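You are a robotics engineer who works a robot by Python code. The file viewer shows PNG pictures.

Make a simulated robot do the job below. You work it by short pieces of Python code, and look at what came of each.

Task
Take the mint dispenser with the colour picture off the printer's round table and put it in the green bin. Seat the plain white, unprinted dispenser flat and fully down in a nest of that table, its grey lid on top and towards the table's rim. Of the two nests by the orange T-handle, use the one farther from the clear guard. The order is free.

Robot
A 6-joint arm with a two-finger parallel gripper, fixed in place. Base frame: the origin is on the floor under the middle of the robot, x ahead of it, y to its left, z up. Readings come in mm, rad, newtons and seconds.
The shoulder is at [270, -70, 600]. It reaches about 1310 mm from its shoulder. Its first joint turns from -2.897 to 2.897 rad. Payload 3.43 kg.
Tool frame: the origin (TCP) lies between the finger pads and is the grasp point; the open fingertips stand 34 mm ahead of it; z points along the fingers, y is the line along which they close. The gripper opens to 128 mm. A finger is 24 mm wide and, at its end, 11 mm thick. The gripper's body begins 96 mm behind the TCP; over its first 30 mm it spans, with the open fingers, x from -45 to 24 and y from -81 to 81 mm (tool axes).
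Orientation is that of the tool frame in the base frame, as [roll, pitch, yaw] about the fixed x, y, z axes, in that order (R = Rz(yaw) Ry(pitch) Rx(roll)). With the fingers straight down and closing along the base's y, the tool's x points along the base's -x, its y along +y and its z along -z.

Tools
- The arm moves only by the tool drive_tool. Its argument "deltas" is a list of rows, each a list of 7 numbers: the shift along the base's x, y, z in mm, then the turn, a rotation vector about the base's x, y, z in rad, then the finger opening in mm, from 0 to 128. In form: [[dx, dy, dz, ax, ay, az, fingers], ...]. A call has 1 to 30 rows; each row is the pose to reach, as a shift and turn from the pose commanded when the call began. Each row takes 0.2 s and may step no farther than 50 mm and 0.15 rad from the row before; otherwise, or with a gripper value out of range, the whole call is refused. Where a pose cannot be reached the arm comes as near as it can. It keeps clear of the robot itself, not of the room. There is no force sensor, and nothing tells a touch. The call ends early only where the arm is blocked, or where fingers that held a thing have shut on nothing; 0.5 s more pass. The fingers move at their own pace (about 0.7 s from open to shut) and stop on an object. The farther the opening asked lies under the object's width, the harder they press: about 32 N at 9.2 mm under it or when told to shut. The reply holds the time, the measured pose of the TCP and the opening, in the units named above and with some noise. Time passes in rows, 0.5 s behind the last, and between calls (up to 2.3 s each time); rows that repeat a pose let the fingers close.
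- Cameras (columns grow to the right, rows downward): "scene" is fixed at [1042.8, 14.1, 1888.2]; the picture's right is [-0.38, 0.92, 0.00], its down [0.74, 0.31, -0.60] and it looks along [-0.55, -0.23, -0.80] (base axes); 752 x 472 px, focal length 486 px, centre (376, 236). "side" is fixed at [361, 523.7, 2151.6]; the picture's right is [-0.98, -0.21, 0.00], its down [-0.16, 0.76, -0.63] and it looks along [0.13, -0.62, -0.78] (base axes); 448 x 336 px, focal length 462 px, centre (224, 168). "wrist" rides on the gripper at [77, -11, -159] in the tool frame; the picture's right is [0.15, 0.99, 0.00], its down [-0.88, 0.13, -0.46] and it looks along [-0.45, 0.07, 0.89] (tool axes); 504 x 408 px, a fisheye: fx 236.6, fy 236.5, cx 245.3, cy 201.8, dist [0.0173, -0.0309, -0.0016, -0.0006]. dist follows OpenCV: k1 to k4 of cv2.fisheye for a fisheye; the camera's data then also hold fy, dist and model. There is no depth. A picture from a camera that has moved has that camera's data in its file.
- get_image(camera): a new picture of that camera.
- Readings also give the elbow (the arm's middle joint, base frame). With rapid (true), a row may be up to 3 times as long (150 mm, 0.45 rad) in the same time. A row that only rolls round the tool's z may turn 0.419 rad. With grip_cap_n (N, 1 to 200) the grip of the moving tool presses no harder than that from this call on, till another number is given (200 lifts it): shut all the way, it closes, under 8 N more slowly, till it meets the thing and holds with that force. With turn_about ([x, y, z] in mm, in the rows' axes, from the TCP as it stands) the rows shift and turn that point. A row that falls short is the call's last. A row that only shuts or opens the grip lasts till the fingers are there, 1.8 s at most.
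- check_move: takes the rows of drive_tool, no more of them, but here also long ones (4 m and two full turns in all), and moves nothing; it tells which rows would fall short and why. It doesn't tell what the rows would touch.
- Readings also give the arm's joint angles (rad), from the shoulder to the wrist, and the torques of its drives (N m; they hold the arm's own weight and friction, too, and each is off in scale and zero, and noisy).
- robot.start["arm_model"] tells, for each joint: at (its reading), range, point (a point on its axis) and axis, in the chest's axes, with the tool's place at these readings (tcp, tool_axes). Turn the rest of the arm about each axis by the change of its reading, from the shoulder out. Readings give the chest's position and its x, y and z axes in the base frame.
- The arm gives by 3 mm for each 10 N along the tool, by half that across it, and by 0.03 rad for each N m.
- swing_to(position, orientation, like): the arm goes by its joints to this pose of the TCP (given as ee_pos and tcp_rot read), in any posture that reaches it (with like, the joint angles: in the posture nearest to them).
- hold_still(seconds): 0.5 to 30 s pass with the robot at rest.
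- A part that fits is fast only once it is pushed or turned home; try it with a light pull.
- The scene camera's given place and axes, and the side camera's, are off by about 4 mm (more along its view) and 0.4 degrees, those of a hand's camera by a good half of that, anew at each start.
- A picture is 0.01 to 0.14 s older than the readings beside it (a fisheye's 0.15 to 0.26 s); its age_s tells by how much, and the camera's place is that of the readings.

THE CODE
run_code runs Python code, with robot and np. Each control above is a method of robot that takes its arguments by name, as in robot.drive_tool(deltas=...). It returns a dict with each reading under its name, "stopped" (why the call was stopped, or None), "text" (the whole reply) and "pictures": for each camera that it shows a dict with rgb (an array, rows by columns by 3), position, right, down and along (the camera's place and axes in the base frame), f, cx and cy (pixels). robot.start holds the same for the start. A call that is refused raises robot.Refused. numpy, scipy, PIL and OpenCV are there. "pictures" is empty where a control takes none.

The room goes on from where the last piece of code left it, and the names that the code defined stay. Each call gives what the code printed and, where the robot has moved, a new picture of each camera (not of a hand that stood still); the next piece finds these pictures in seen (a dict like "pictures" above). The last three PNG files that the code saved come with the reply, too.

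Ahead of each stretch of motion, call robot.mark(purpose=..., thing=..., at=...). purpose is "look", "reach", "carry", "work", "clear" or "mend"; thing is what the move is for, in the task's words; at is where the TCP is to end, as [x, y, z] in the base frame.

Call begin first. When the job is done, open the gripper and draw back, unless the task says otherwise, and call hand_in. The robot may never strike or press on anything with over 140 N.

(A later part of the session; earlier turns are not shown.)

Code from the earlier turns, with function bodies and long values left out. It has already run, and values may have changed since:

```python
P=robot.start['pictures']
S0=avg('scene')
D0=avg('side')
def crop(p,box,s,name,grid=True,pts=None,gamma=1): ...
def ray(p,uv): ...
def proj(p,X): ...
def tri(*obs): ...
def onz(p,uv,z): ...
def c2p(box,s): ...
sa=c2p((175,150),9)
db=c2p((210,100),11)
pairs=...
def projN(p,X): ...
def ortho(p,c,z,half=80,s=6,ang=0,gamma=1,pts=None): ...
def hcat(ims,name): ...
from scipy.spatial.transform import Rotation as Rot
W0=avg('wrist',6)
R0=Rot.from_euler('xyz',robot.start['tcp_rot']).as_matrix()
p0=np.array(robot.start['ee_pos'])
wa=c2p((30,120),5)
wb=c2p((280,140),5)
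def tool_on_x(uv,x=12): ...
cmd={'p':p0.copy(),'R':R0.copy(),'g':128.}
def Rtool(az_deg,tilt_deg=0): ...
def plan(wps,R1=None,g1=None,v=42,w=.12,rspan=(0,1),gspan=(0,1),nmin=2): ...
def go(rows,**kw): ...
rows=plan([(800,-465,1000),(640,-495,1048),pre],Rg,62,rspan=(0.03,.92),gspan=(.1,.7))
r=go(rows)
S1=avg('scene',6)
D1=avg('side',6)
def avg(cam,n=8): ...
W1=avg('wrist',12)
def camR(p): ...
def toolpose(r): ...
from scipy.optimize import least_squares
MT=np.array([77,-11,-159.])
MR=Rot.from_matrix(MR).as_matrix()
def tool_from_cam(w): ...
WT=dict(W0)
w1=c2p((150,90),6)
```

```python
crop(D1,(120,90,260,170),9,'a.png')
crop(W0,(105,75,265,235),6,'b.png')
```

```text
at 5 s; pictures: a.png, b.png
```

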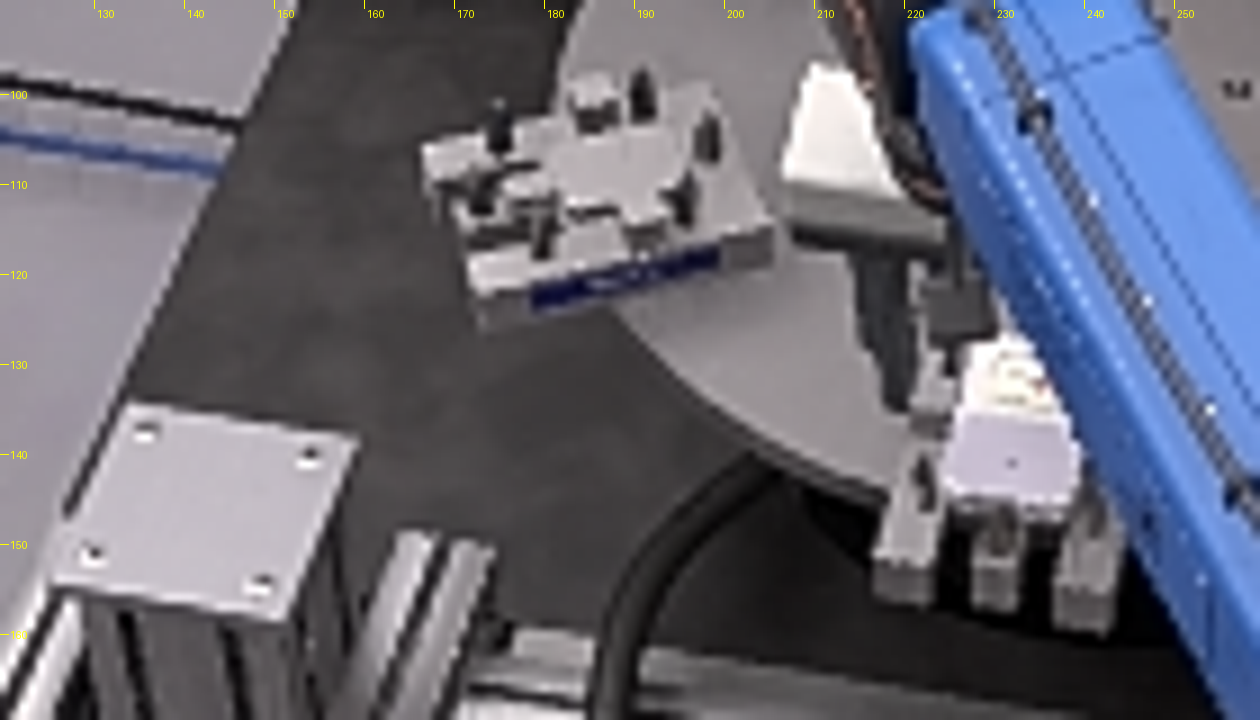

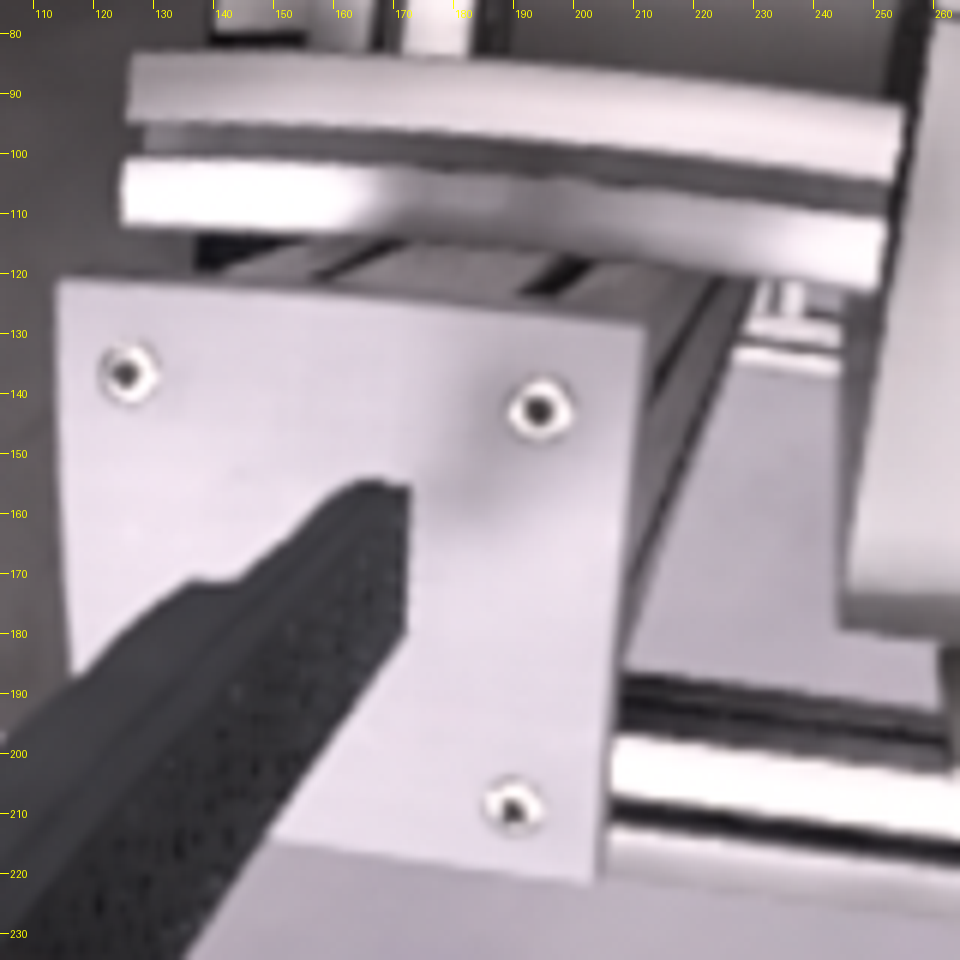

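```python
d1=c2p((120,90),9); w0=c2p((105,75),6); s1=c2p((85,270),7); w1a=c2p((30,40),5); w1b=c2p((280,60),5); s1c=c2p((175,190),11)
OBS={}
for k in ['printed dot','sensor top','nestT corner inner near','nestT corner inner far','nestT corner outer near','plain dot','ring1','ring2','ring3','ring4','ring5','table centre']:
    OBS[k]={'S':pairs[k][0],'D':pairs[k][1]}
OBS['printed dot']['W1']=w1(548,436)
OBS.update({
'scr--':{'S':s1(474,724),'D':d1(309,454),'W0':w0(127,374),'W1':w1b(674,584)},
'scr-+':{'S':s1(670,812),'D':d1(263,581),'W0':w0(539,411),'W1':w1b(762,412)},
'scr++':{'S':s1(520,1035),'D':d1(94,552),'W0':w0(513,810),'W1':w1b(875,467)},
'scr+-':{'S':s1(319,942),'D':d1(146,429),'W1':w1b(792,621)},
'pl--':{'S':s1(471,664),'D':d1(360,438),'W0':w0(56,279),'W1':w1b(621,607)},
'pl-+':{'S':s1(745,793),'D':d1(287,620),'W0':w0(644,325),'W1':w1b(748,357)},
'pl++':{'S':s1(537,1110),'D':d1(47,583),'W0':w0(594,884),'W1':w1b(908,440)},
'pl+-':{'S':s1(250,971),'D':d1(128,402),'W1':w1b(793,656)},
'n0 +x out':{'S':s1c(640,935),'D':d1(873,558),'W1':w1(840,222)},
'n0 +x in':{'S':s1c(697,858),'D':d1(935,565),'W1':w1(720,207)},
'n0 -x in':{'S':s1c(815,680),'D':d1(1054,587),'W1':w1(444,165)},
'n0 -x out':{'S':s1c(866,605),'D':d1(1115,594),'W1':w1(320,156)},
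'n0 inner +x':{'S':s1c(132,760),'W1':w1(712,735)},
'pic dot':{'S':sa(293,859),'W1':w1(555,648)},
'blk ++':{'S':s1c(348,792),'W1':w1(769,568)},
'blk -+':{'S':s1c(395,728),'W1':w1(680,559)},
'blk +-':{'S':s1c(283,765),'W1':w1(755,638)},
'n1 corner':{'S':s1(400,412),'D':d1(474,293),'W1':w1b(538,790)},
'bar end top':{'S':sa(803,272),'D':db(760,398),'W1':w1a(125,673)},
'sens b1':{'S':s1c(320,515),'W1':w1(672,820)},
'sens b2':{'S':s1c(268,568),'W1':w1(757,850)},
'plug':{'S':s1c(1027,503),'W1':w1a(573,388)},
})
TOOL={'W0':[tool_from_cam(W0),toolpose(robot.start)],'W1':[tool_from_cam(W1),toolpose(r)]}
TIPS=[('W0',wa(717,180),(12,-1,128)),('W0',wa(714,303),(-12,-1,128)),('W0',wb(203,186),(12,1,128)),('W0',wb(172,303),(-12,1,128)),
('W1',w1(365,423),(12,-1,61.8)),('W1',w1(353,570),(-12,-1,61.8)),('W1',w1(808,488),(12,1,61.8)),('W1',w1(778,632),(-12,1,61.8))]
TIPS_F=[('S','W1',s1c(712,455),(12,-1,61.8,0)),('S','W1',s1c(603,413),(-12,-1,61.8,0)),('S','W1',s1c(505,718),(12,1,61.8,8.5)),('S','W1',s1c(410,680),(-12,1,61.8,8.5))]
def mkcam(base,pos,R):
    c=dict(base); c.update(position=pos,right=R[:,0],down=R[:,1],along=R[:,2]); return c
rvm=lambda v:Rot.from_rotvec(v).as_matrix()
WIM={'W0':W0,'W1':W1}
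def BA():
    wn=list(TOOL); names=list(OBS); n0=19+6*len(wn)
    def cams(x):
        C={}
        for i,(k,b) in enumerate((('S',S0),('D',D0))): C[k]=mkcam(b,b['position']+x[6*i:6*i+3],rvm(x[6*i+3:6*i+6]/1000)@camR(b))
        mt=MT+x[12:15]; mr=rvm(x[15:18]/1000)@MR; T={}
        for i,k in enumerate(wn):
            y=x[19+6*i:25+6*i]; p_=TOOL[k][0][0]+y[:3]; R_=rvm(y[3:]/1000)@TOOL[k][0][1]; T[k]=(p_,R_)
            C[k]=mkcam(WIM[k],p_+R_@mt,R_@mr)
        return C,T,mt,mr
    def res(x,verbose=False):
        C,T,mt,mr=cams(x); o=[x[0:3]/5,x[3:6]/7,x[6:9]/5,x[9:12]/7,x[12:15]/2.5,x[15:18]/4.5,[(x[18]-1)/1.]]
        for k in wn:
            for p_,R_ in TOOL[k]: o+=[(T[k][0]-p_)/.8,Rot.from_matrix(T[k][1]@R_.T).as_rotvec()/.0025]
        for i,k in enumerate(names):
            X=x[n0+3*i:n0+3*i+3]; e=[(proj(C[c],X)-uv)/(.5 if c[0]=='W' else .35) for c,uv in OBS[k].items()]; o+=e
            if verbose: print(k,X.round(1),np.abs(e).max().round(1))
        for k,uv,(tx,sg,w) in TIPS:
            o.append((proj(C[k],T[k][0]+T[k][1]@[tx,sg*(w/2+x[18]),34])-uv)/.6)
        for c,k,uv,(tx,sg,w,th) in TIPS_F:
            o.append((proj(C[c],T[k][0]+T[k][1]@[tx,sg*(w/2+x[18]+th),34])-uv)/.6)
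            if verbose: print('tip',o[-1].round(1))
        return np.concatenate(o)
    x=np.zeros(n0); C=cams(x)[0]
    x=np.r_[x,np.concatenate([tri(*[(C[c],uv) for c,uv in OBS[k].items()])[0] for k in names])]
    s=least_squares(res,x,loss='soft_l1',f_scale=1.5); x=s.x; res(x,True)
    print('cam',x[:19].round(1)); print('tool',x[19:n0].round(1))
    cov=np.linalg.inv(s.jac.T@s.jac); print('sd first pt',np.sqrt(np.diag(cov))[n0:n0+3].round(2))
    return cams(x)+({k:x[n0+3*i:n0+3*i+3] for i,k in enumerate(names)},)
C,T,mt,mr,PT=BA()
```

```text
printed dot [ 557.2 -571.7  948.2] 0.4
sensor top [ 587.5 -609.8 1054.9] 0.0
nestT corner inner near [ 430.5 -711.9  922.2] 0.3
nestT corner inner far [ 385.3 -793.5  922.4] 0.3
nestT corner outer near [ 318.6 -647.6  923.4] 0.3
plain dot [ 613.9 -144.2  976.4] 0.3
ring1 [598.9 -96.4 961.6] 0.0
ring2 [597.9 -61.  961.4] 0.3
ring3 [605.5 -25.  962. ] 0.2
ring4 [596.4   9.8 963.1] 0.1
ring5 [595.1  46.2 962.4] 0.1
table centre [ 561.9 -836.   900.3] 0.1
scr-- [ 860.3 -586.5  867.7] 1.1
scr-+ [ 860.1 -514.5  867.3] 0.9
scr++ [ 932.2 -514.6  867.7] 0.5
scr+- [ 933.1 -586.7  867.8] 0.4
pl-- [ 844.6 -601.9  865.2] 0.4
pl-+ [ 845.4 -499.6  863.3] 0.8
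pl++ [ 947.6 -499.1  864.1] 0.7
pl+- [ 947.5 -601.4  866.3] 0.6
n0 +x out [ 603.8 -531.5  924.8] 1.2
n0 +x in [ 581.6 -532.8  923.6] 0.8
n0 -x in [ 531.9 -532.6  924.2] 0.7
n0 -x out [ 508.9 -534.3  922.5] 0.2
n0 inner +x [ 606.4 -660.8  923.5] 0.9
pic dot [ 565.1 -622.6  945.9] 0.1
blk ++ [ 604.2 -599.5  940.9] 0.6
blk -+ [ 586.4 -599.8  941.3] 0.2
blk +- [ 604.8 -615.   943.6] 0.2
n1 corner [ 797.8 -639.4  924.9] 1.3
bar end top [ 396.2 -545.5 1038.7] 0.9
sens b1 [ 583.3 -596.4 1014.5] 0.9
sens b2 [ 597.8 -599.6 1015.1] 0.9
plug [ 331.4 -642.6  689.5] 0.4
tip [-1.6  1.4]
tip [-0.3  0.1]
tip [0.5 1.3]
tip [-0.9 -0.9]
cam [ 0.4 -1.8  0.3 -2.1  7.8  0.  -0.6  1.   6.7 -1.9  3.2  0.1 -2.5 -0.3
  2.   0.6 -5.  -0.7  1.2]
tool [-1.2  0.7 -0.1  1.7  0.5  0.5 -0.7 -0.2 -1.  -0.2 -0.4 -1.3]
sd first pt [0.83 1.46 2.24]
at 5 s; pictures: none, as the robot has not moved
```

```python
def withimg(c,p): 
    c=dict(c); c['rgb']=p['rgb']; c['f32']=p['f32']; return c
cS0,cS1,cD0,cD1,cW1=withimg(C['S'],S0),withimg(C['S'],S1),withimg(C['D'],D0),withimg(C['D'],D1),C['W1']
hcat([ortho(p,(557,-596),947,70,5,np.radians(.8)) for p in (cW1,cS0)],'a.png')
hcat([ortho(p,(557,-596),923.5,70,5,np.radians(.8)) for p in (cW1,cS1)],'b.png')
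TC=np.array([561.9,-836.])
def nestc(k): return TC+Rot.from_euler('z',60*k,degrees=True).as_matrix()[:2,:2]@(np.array([557,-596])-TC)
hcat([ortho(cS1,nestc(-1),z,70,5,np.radians(.8-60)) for z in (923.5,935)],'c.png')
```

```text
at 5 s; pictures: a.png, b.png, c.png
```

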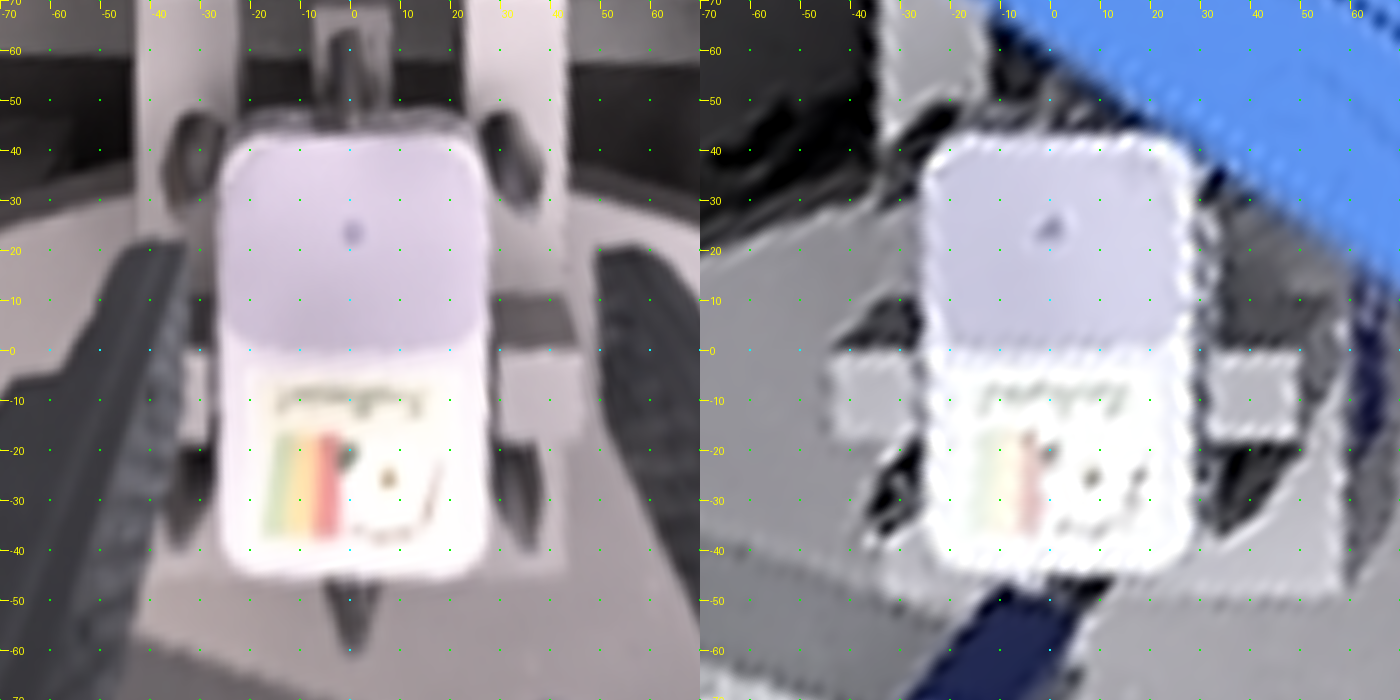

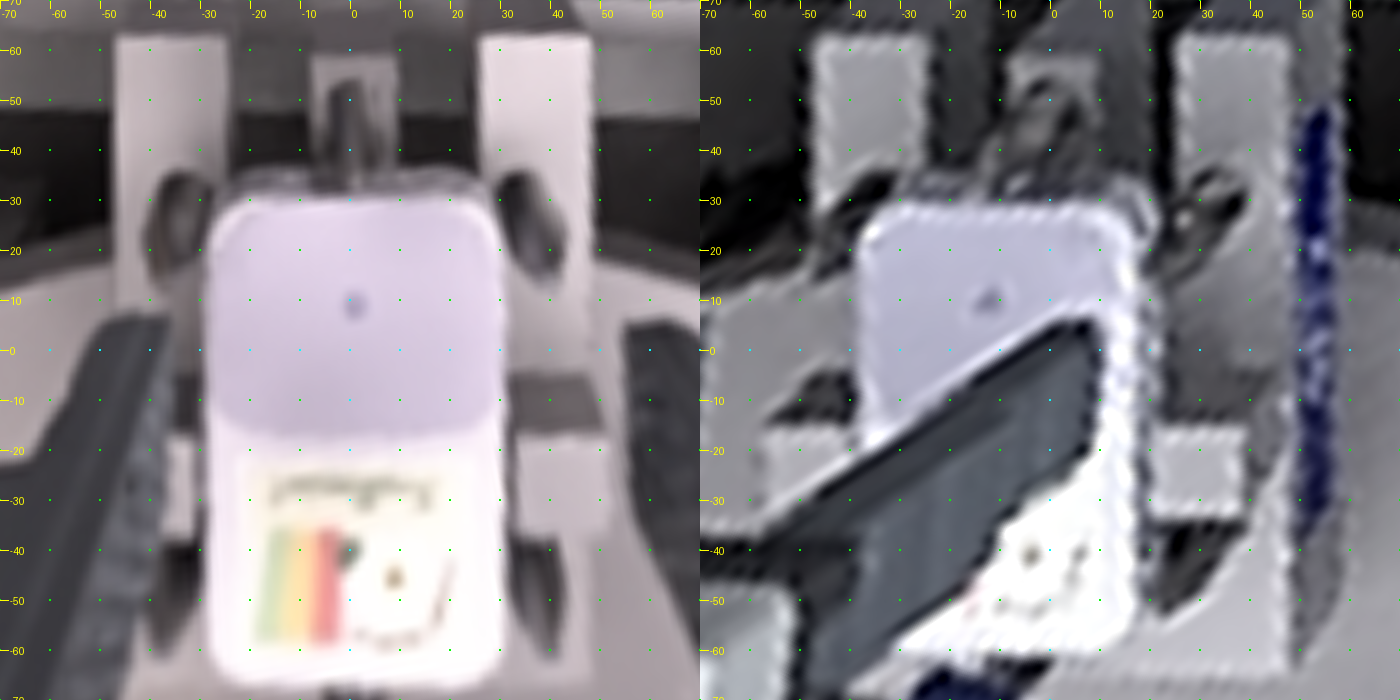

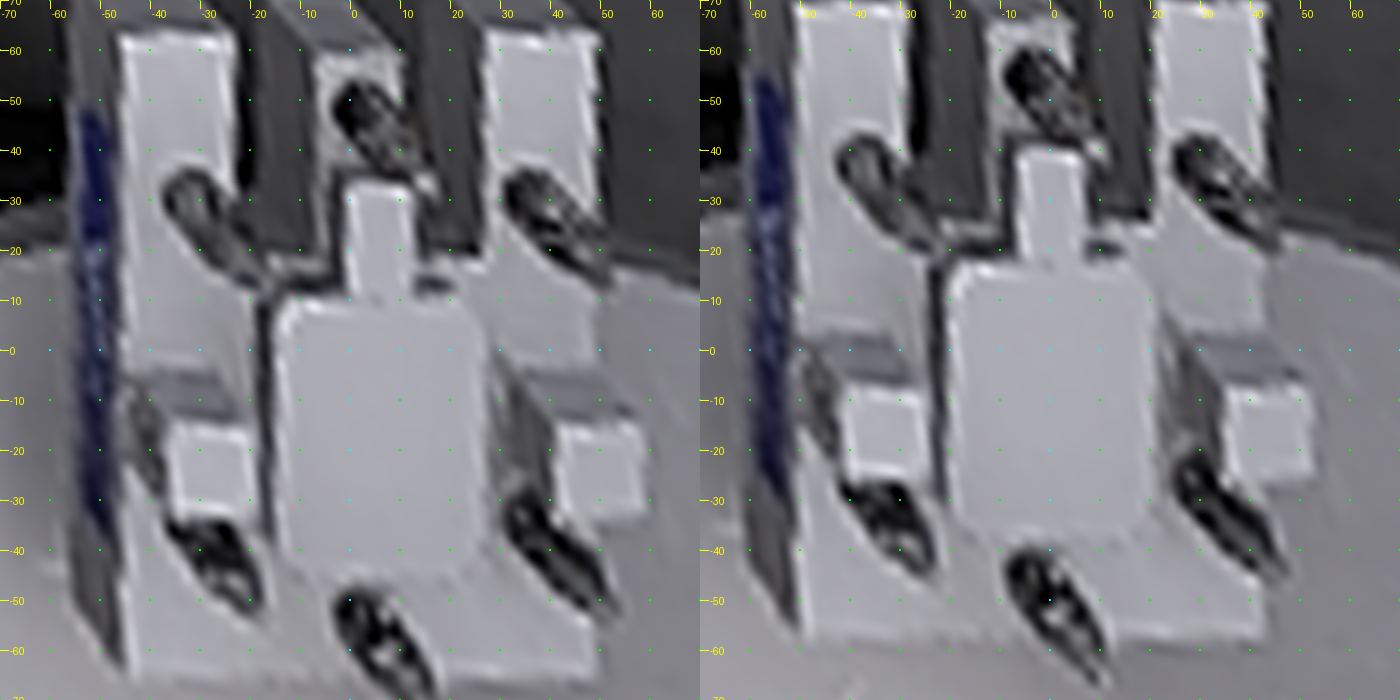

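```python
for z,n in((1010,'a'),(1039,'b'),(1052,'c')):
    hcat([ortho(p,(510,-560),z,100,2.6) for p in (cW1,cS0,cD0)],n+'.png')
print([onz(cW1,w1(*q),1010).round(1) for q in((303,725),(640,848))],[onz(cW1,w1(*q),1039).round(1) for q in((262,853),(635,985))])
```

```text
[array([ 525. , -590.6, 1010. ]), array([ 580.5, -608.4, 1010. ])] [array([ 524.4, -587.6, 1039. ]), array([ 579.7, -606.8, 1039. ])]
at 5 s; pictures: a.png, b.png, c.png
```

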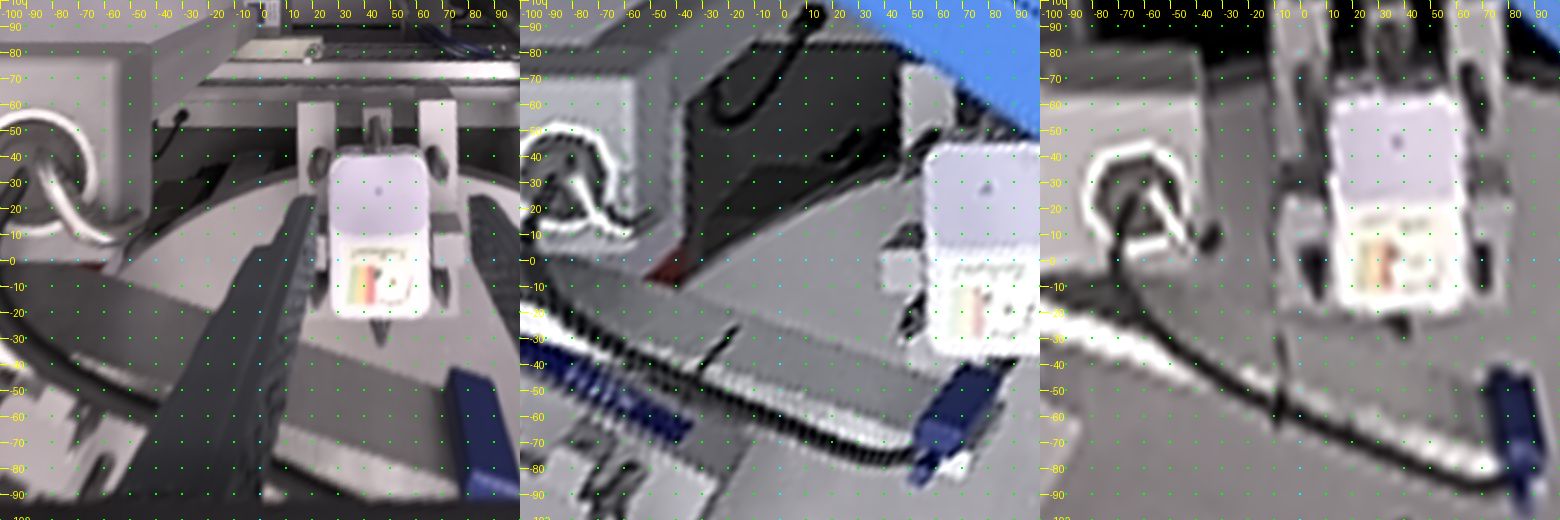

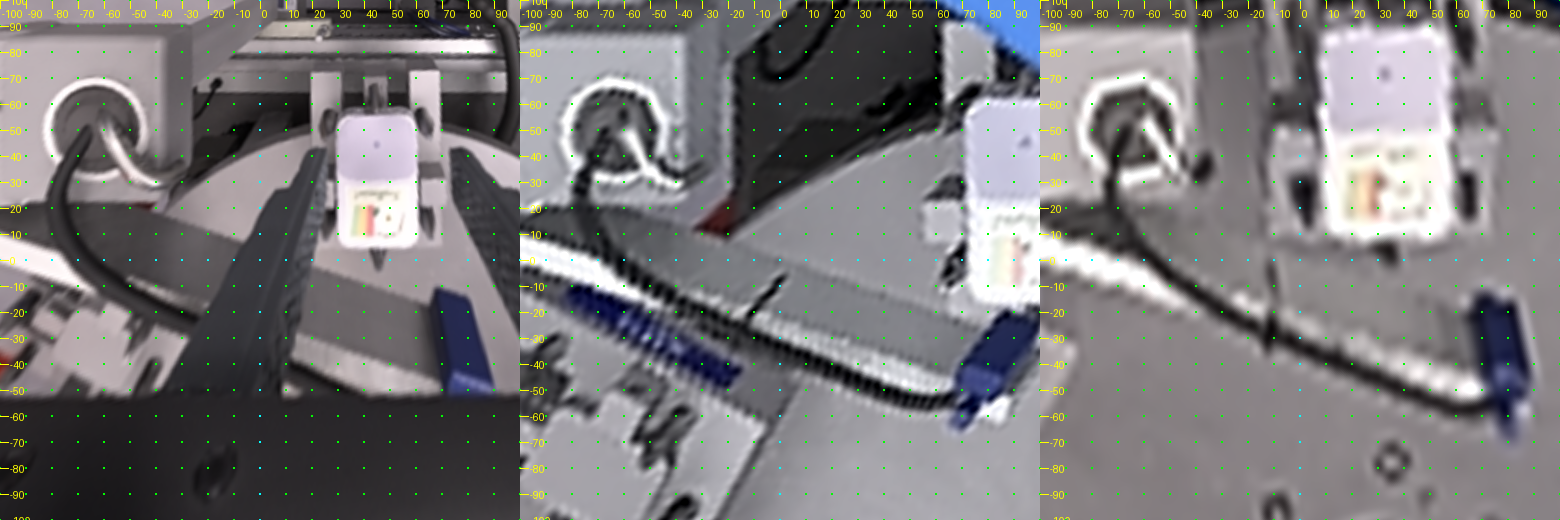

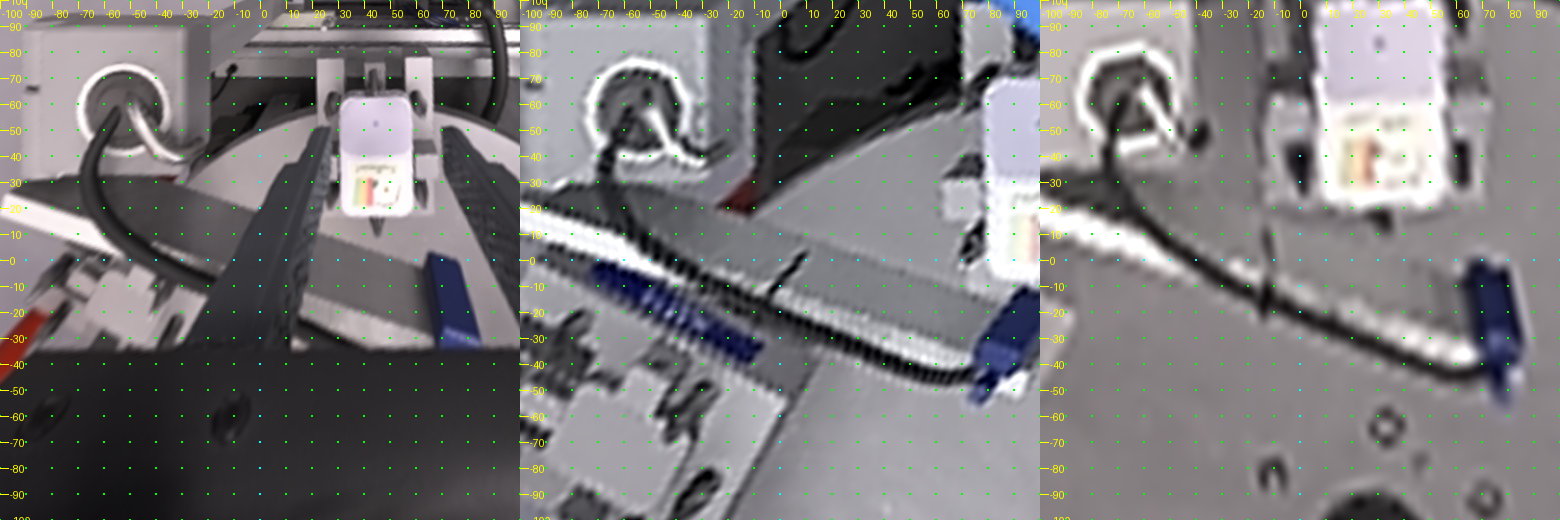

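```python
off_p=T['W1'][0]-cmd['p']; off_R=T['W1'][1]@cmd['R'].T
print(off_p,Rot.from_matrix(off_R).as_rotvec())
Rg=Rtool(90.8,14); zg=Rg[:,2]
tipg=np.array([557.1,-586.6,933.]); Pg=tipg-34*zg
robot.mark(purpose='reach',thing='mint dispenser with the colour picture',at=Pg.round().tolist())
rows=plan([Pg-45*zg+[1,4,0]-off_p,Pg-26*zg-off_p],off_R.T@Rg,v=14)
print(len(rows)); r2=go(rows)
W2=avg('wrist',8); S2=avg('scene',6)
crop(W2,(150,90,350,290),6,'a.png'); crop(S2,(175,200,275,300),11,'b.png',gamma=.8)
print(tool_from_cam(W2)[0],Pg-26*zg)
```

```text
[ 0.3305405  -0.28318676  2.52245268] [-0.00040009  0.00359794 -0.00139271]
5
stopped None t 6.4 pos [555.4, -571.3, 991.1] cmd [ 556.6 -571.8  988.7] rot err [ 0.0009  0.0071 -0.007 ] grip 61.7
q [0.995, -0.014, 0.0, 1.545, -0.134, 1.407, 0.574] tau [1.95, -15.6, -0.35, -13.1, -0.85, -0.71, -0.37] elbow [294.5, -97.9, 1172.4]
pos sd [0. 0. 0.] along sd [0. 0. 0.]
[ 555.97432079 -570.31200873  991.79383463] [ 556.89733457 -572.08610116  991.21774358]
at 6 s; pictures: scene, wrist, side, a.png, b.png
```

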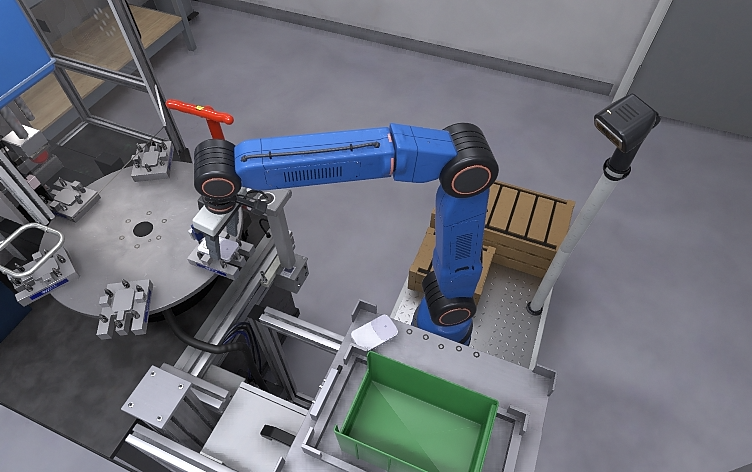

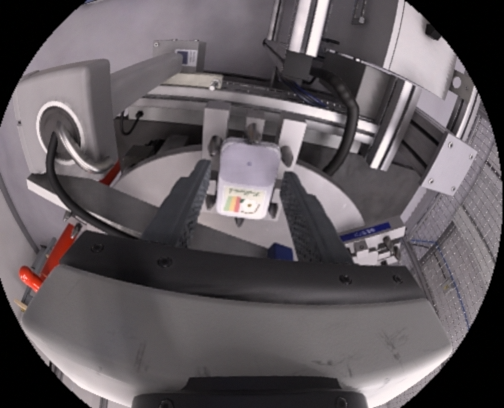

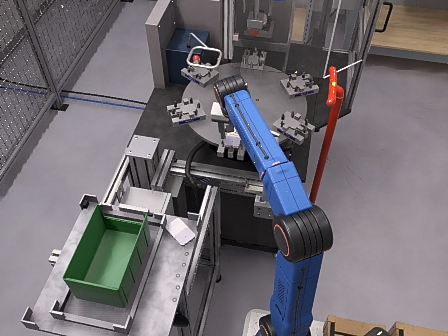

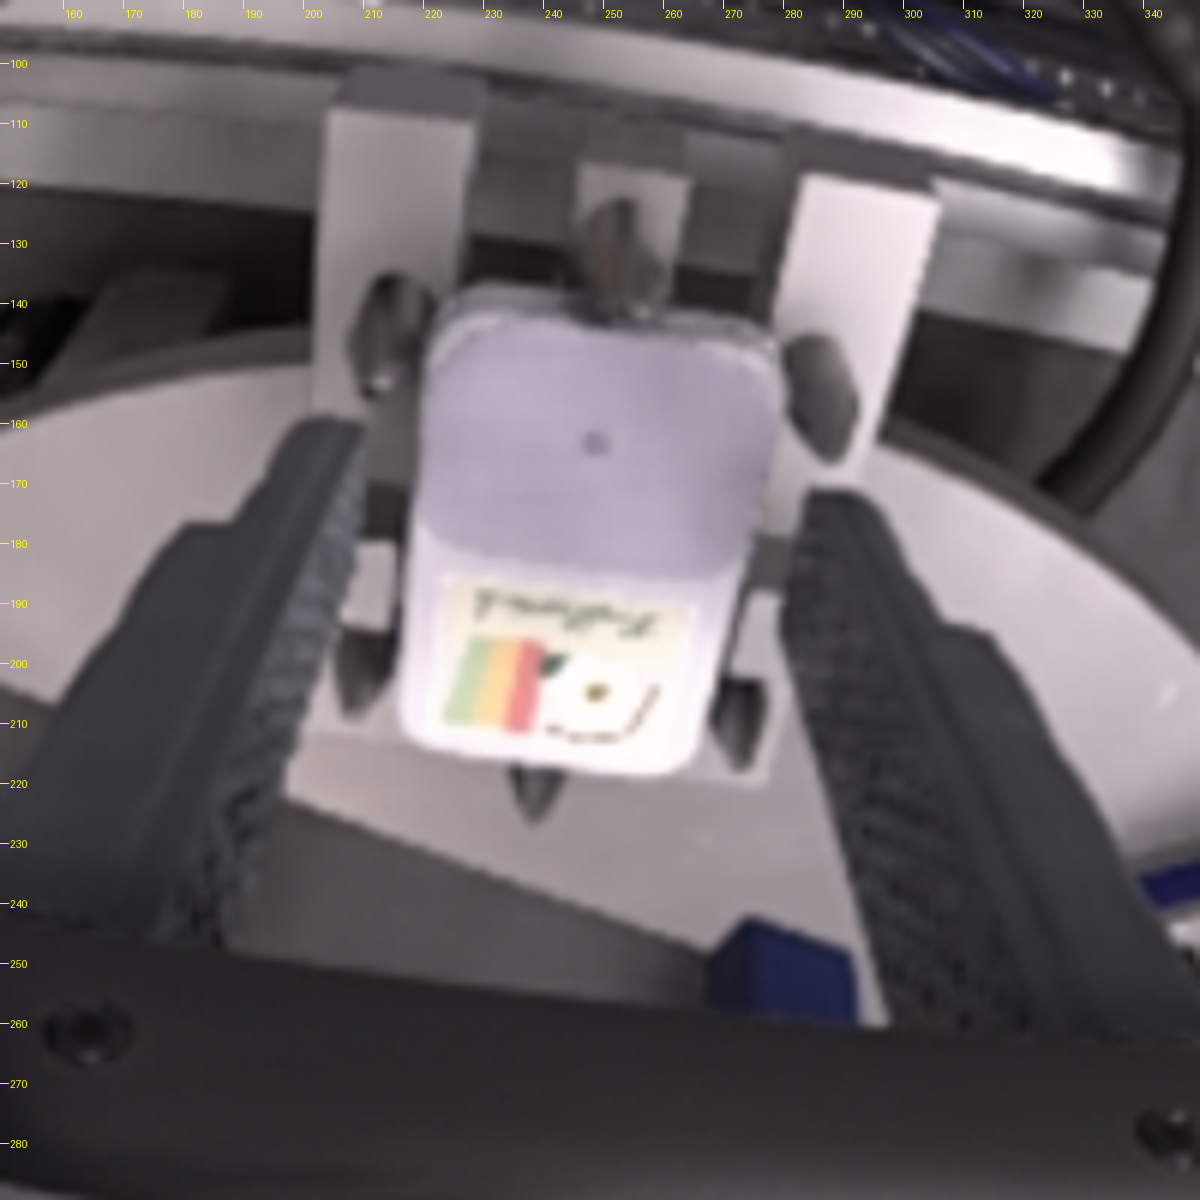

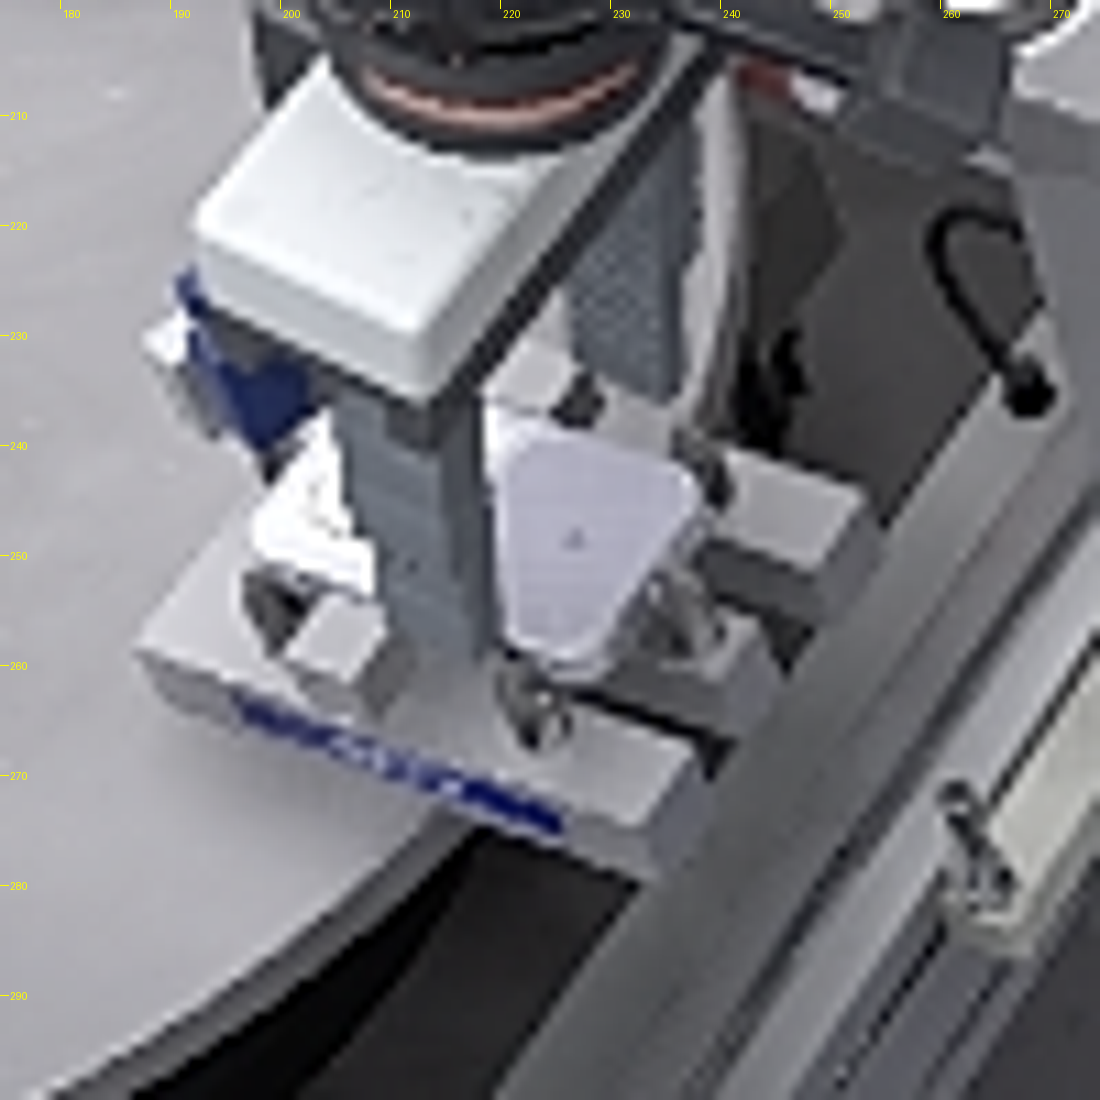

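```python
TOOL['W2']=[tool_from_cam(W2),toolpose(r2)]; WIM['W2']=W2
for k,q in {'printed dot':(596,443),'pic dot':(596,692),'n0 +x out':(942,197),'n0 +x in':(803,173),'n0 -x in':(478,122),'n0 -x out':(329,109),'n0 inner +x':(768,789),'blk -+':(750,590),'sens b1':(752,915),'sens b2':(851,955)}.items(): OBS[k]['W2']=w1(*q)
OBS['pin in tip']={'W1':w1(506,767),'W2':w1(535,824)}
OBS['pin +- tip']={'W1':w1(683,716),'W2':w1(741,773),'S':s1c(245,683)}
OBS['pin ++ tip']={'W1':w1(749,441),'W2':w1(833,460),'S':s1c(505,778)}
OBS['pin -+ tip']={'W1':w1(360,399),'W2':w1(374,395),'S':s1c(677,542)}
C,T,mt,mr,PT=BA()
print(T['W2'][0],Rot.from_matrix(T['W2'][1]@Rg.T).as_rotvec())
hcat([ortho(C[k],(557,-596),923.5,70,5,np.radians(.8)) for k in ('W1','W2')],'a.png')
hcat([ortho(C[k],(557,-596),947,70,5,np.radians(.8)) for k in ('W1','W2')],'b.png')
```

```text
printed dot [ 556.9 -571.9  946.6] 0.6
sensor top [ 587.5 -610.1 1053.8] 0.0
nestT corner inner near [ 430.4 -712.2  921.1] 0.2
nestT corner inner far [ 385.2 -793.9  921.3] 0.2
nestT corner outer near [ 318.4 -647.9  922.2] 0.4
plain dot [ 614.1 -144.2  975.4] 0.3
ring1 [599.  -96.4 960.5] 0.0
ring2 [598.1 -60.9 960.4] 0.3
ring3 [605.7 -24.9 961. ] 0.2
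ring4 [596.5   9.8 962. ] 0.1
ring5 [595.2  46.3 961.4] 0.1
table centre [ 561.8 -836.4  899.2] 0.1
scr-- [ 860.6 -586.7  866.9] 1.0
scr-+ [ 860.3 -514.5  866.5] 0.9
scr++ [ 932.5 -514.7  867.1] 0.5
scr+- [ 933.4 -586.9  867.1] 0.4
pl-- [ 844.8 -602.2  864.4] 0.4
pl-+ [ 845.6 -499.6  862.6] 0.8
pl++ [ 947.9 -499.2  863.5] 0.7
pl+- [ 947.7 -601.5  865.6] 0.6
n0 +x out [ 603.6 -531.9  923.1] 1.4
n0 +x in [ 581.5 -532.8  922.6] 0.7
n0 -x in [ 532.  -532.8  923.2] 0.8
n0 -x out [ 509.1 -534.3  921.6] 0.7
n0 inner +x [ 606.4 -661.   922.9] 1.1
pic dot [ 565.  -623.   944.3] 0.3
blk ++ [ 604.2 -599.8  939.6] 0.7
blk -+ [ 586.7 -599.4  940.5] 0.7
blk +- [ 604.7 -615.4  942.3] 0.3
n1 corner [ 797.9 -639.7  923.9] 1.4
bar end top [ 396.  -545.6 1037.5] 1.1
sens b1 [ 583.1 -597.5 1011.9] 1.6
sens b2 [ 597.5 -600.6 1013.4] 1.0
plug [ 334.2 -640.1  693.3] 0.5
pin in tip [ 559.3 -663.6  939.3] 0.4
pin +- tip [ 592.8 -631.7  949.8] 0.9
pin ++ tip [ 592.1 -566.7  948. ] 0.8
pin -+ tip [ 523.  -569.5  945.9] 1.3
tip [-1.4  1.3]
tip [-0.2  0.1]
tip [0.7 1.2]
tip [-0.8 -1. ]
cam [ 0.8 -1.7 -0.2 -2.1  7.8 -0.2 -1.2  1.4  6.4 -1.7  2.6 -0.2 -2.7 -0.5
  1.9 -0.2 -3.7 -0.5  1.2]
tool [-1.   0.7 -0.2  1.9  0.5  0.5 -0.9 -0.3 -2.1 -0.2 -1.1 -1.6 -0.2 -0.4
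  0.6 -0.2  1.   0.2]
sd first pt [0.57 1.32 2.07]
[ 555.74548691 -570.71436353  992.3475513 ] [ 0.00180553  0.00357117 -0.0056282 ]
at 6 s; pictures: a.png, b.png
```

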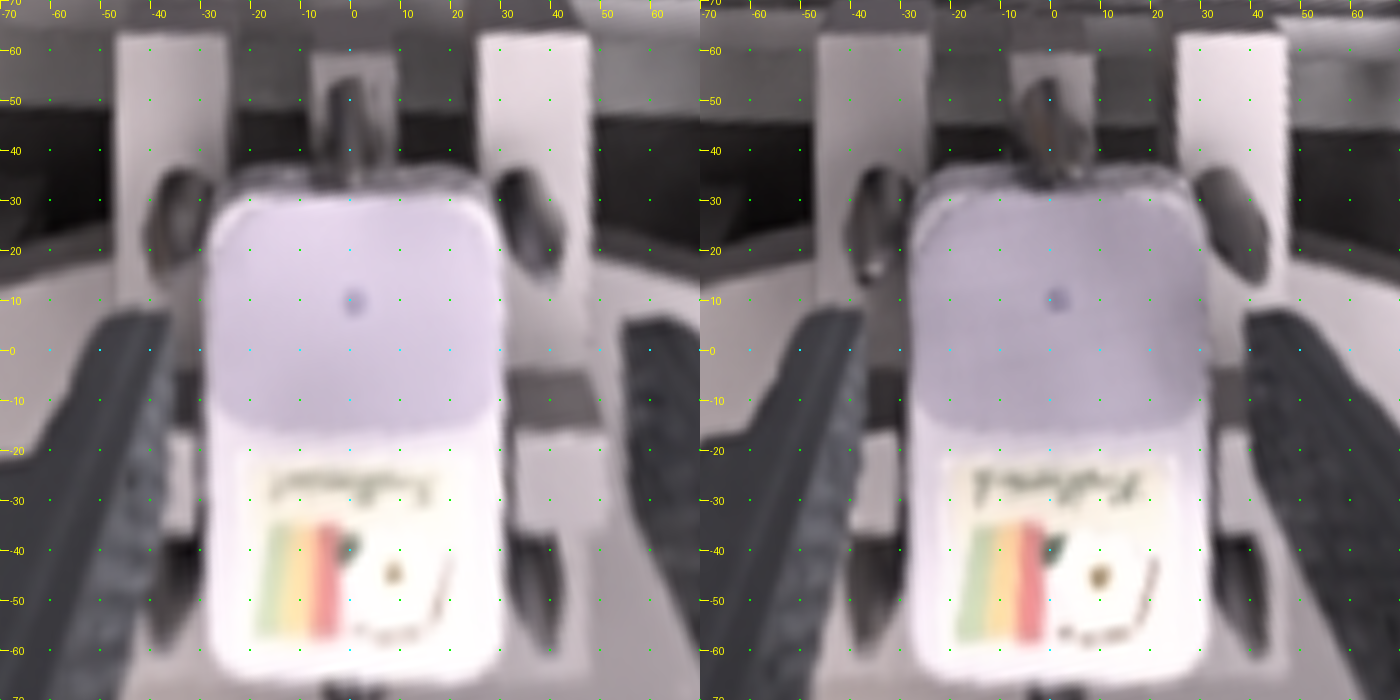

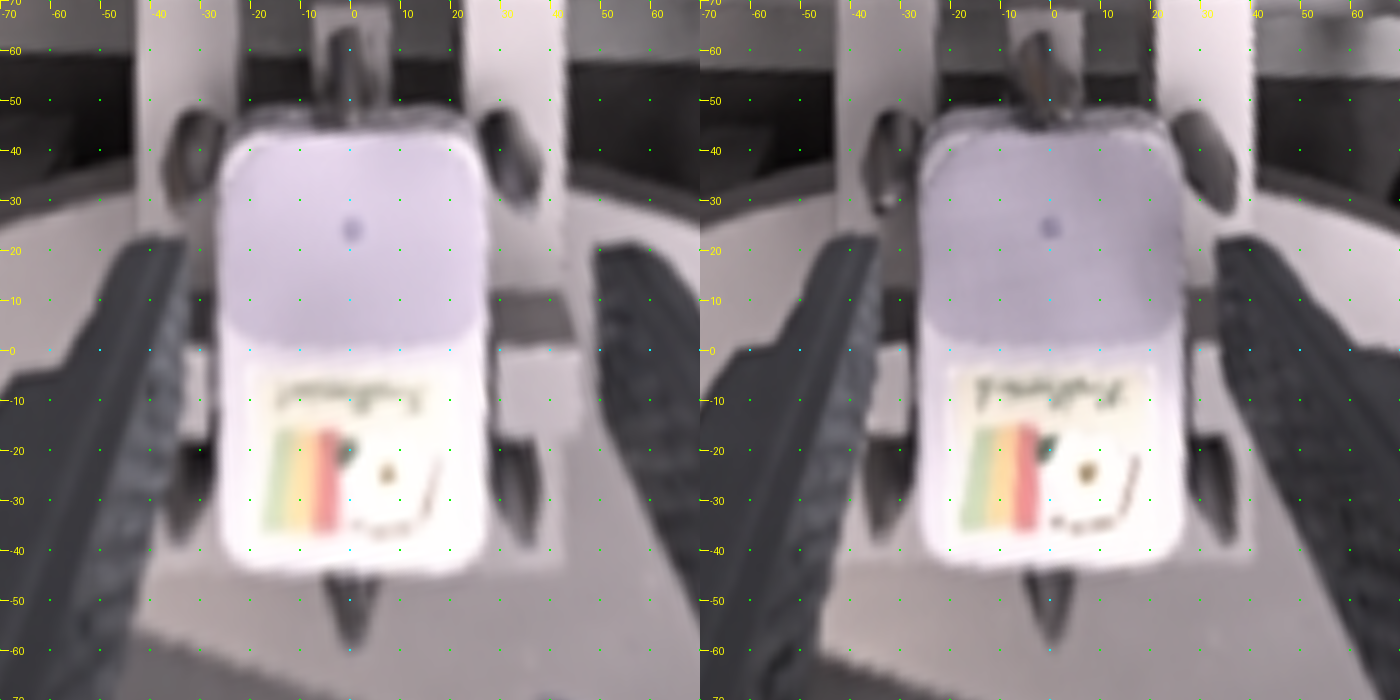

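```python
off_p=T['W2'][0]-cmd['p']; off_R=T['W2'][1]@cmd['R'].T
tipg=np.array([557.1,-586.7,932.5]); Pg=tipg-34*zg
rows=plan([Pg-16*zg-off_p,Pg-off_p],off_R.T@Rg,v=8)
r3=go(rows)
print(np.array(r3['ee_pos'])-Pg)
if r3['stopped'] is None and r3['ee_pos'][2]-Pg[2]<2.5 and abs(r3['joint torques'][3]-r2['joint torques'][3])<2:
    r4=go([[0,0,0,0,0,0,44]],grip_cap_n=20)
W3=avg('wrist',8); S3=avg('scene',6)
crop(W3,(150,90,350,290),6,'a.png'); crop(S3,(175,200,275,300),11,'b.png',gamma=.8)
print(tool_from_cam(W3)[0],Pg)
```

```text
stopped None t 7.9 pos [557.2, -578.0, 963.8] cmd [ 557.8 -579.6  961.8] rot err [ 0.0018  0.0047 -0.0061] grip 61.7
q [1.005, -0.009, 0.0, 1.597, -0.126, 1.342, 0.565] tau [1.94, -17.16, -0.18, -13.49, -0.82, -0.86, -0.39] elbow [290.3, -105.9, 1174.0]
[ 0.21484374  0.47545732 -1.69005469]
stopped None t 8.6 pos [556.6, -578.6, 964.5] cmd [ 557.8 -579.6  961.8] rot err [ 0.0009 -0.0021 -0.0044] grip 53.6
q [1.005, -0.009, 0.0, 1.593, -0.124, 1.344, 0.565] tau [1.58, -16.78, -0.41, -13.27, -0.96, -0.66, -0.31] elbow [290.3, -105.9, 1174.0]
pos sd [0. 0. 0.] along sd [0. 0. 0.]
[ 557.2500011  -576.99020935  965.09524322] [ 556.98515626 -578.47545732  965.49005469]
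at 9 s; pictures: scene, wrist, side, a.png, b.png
```

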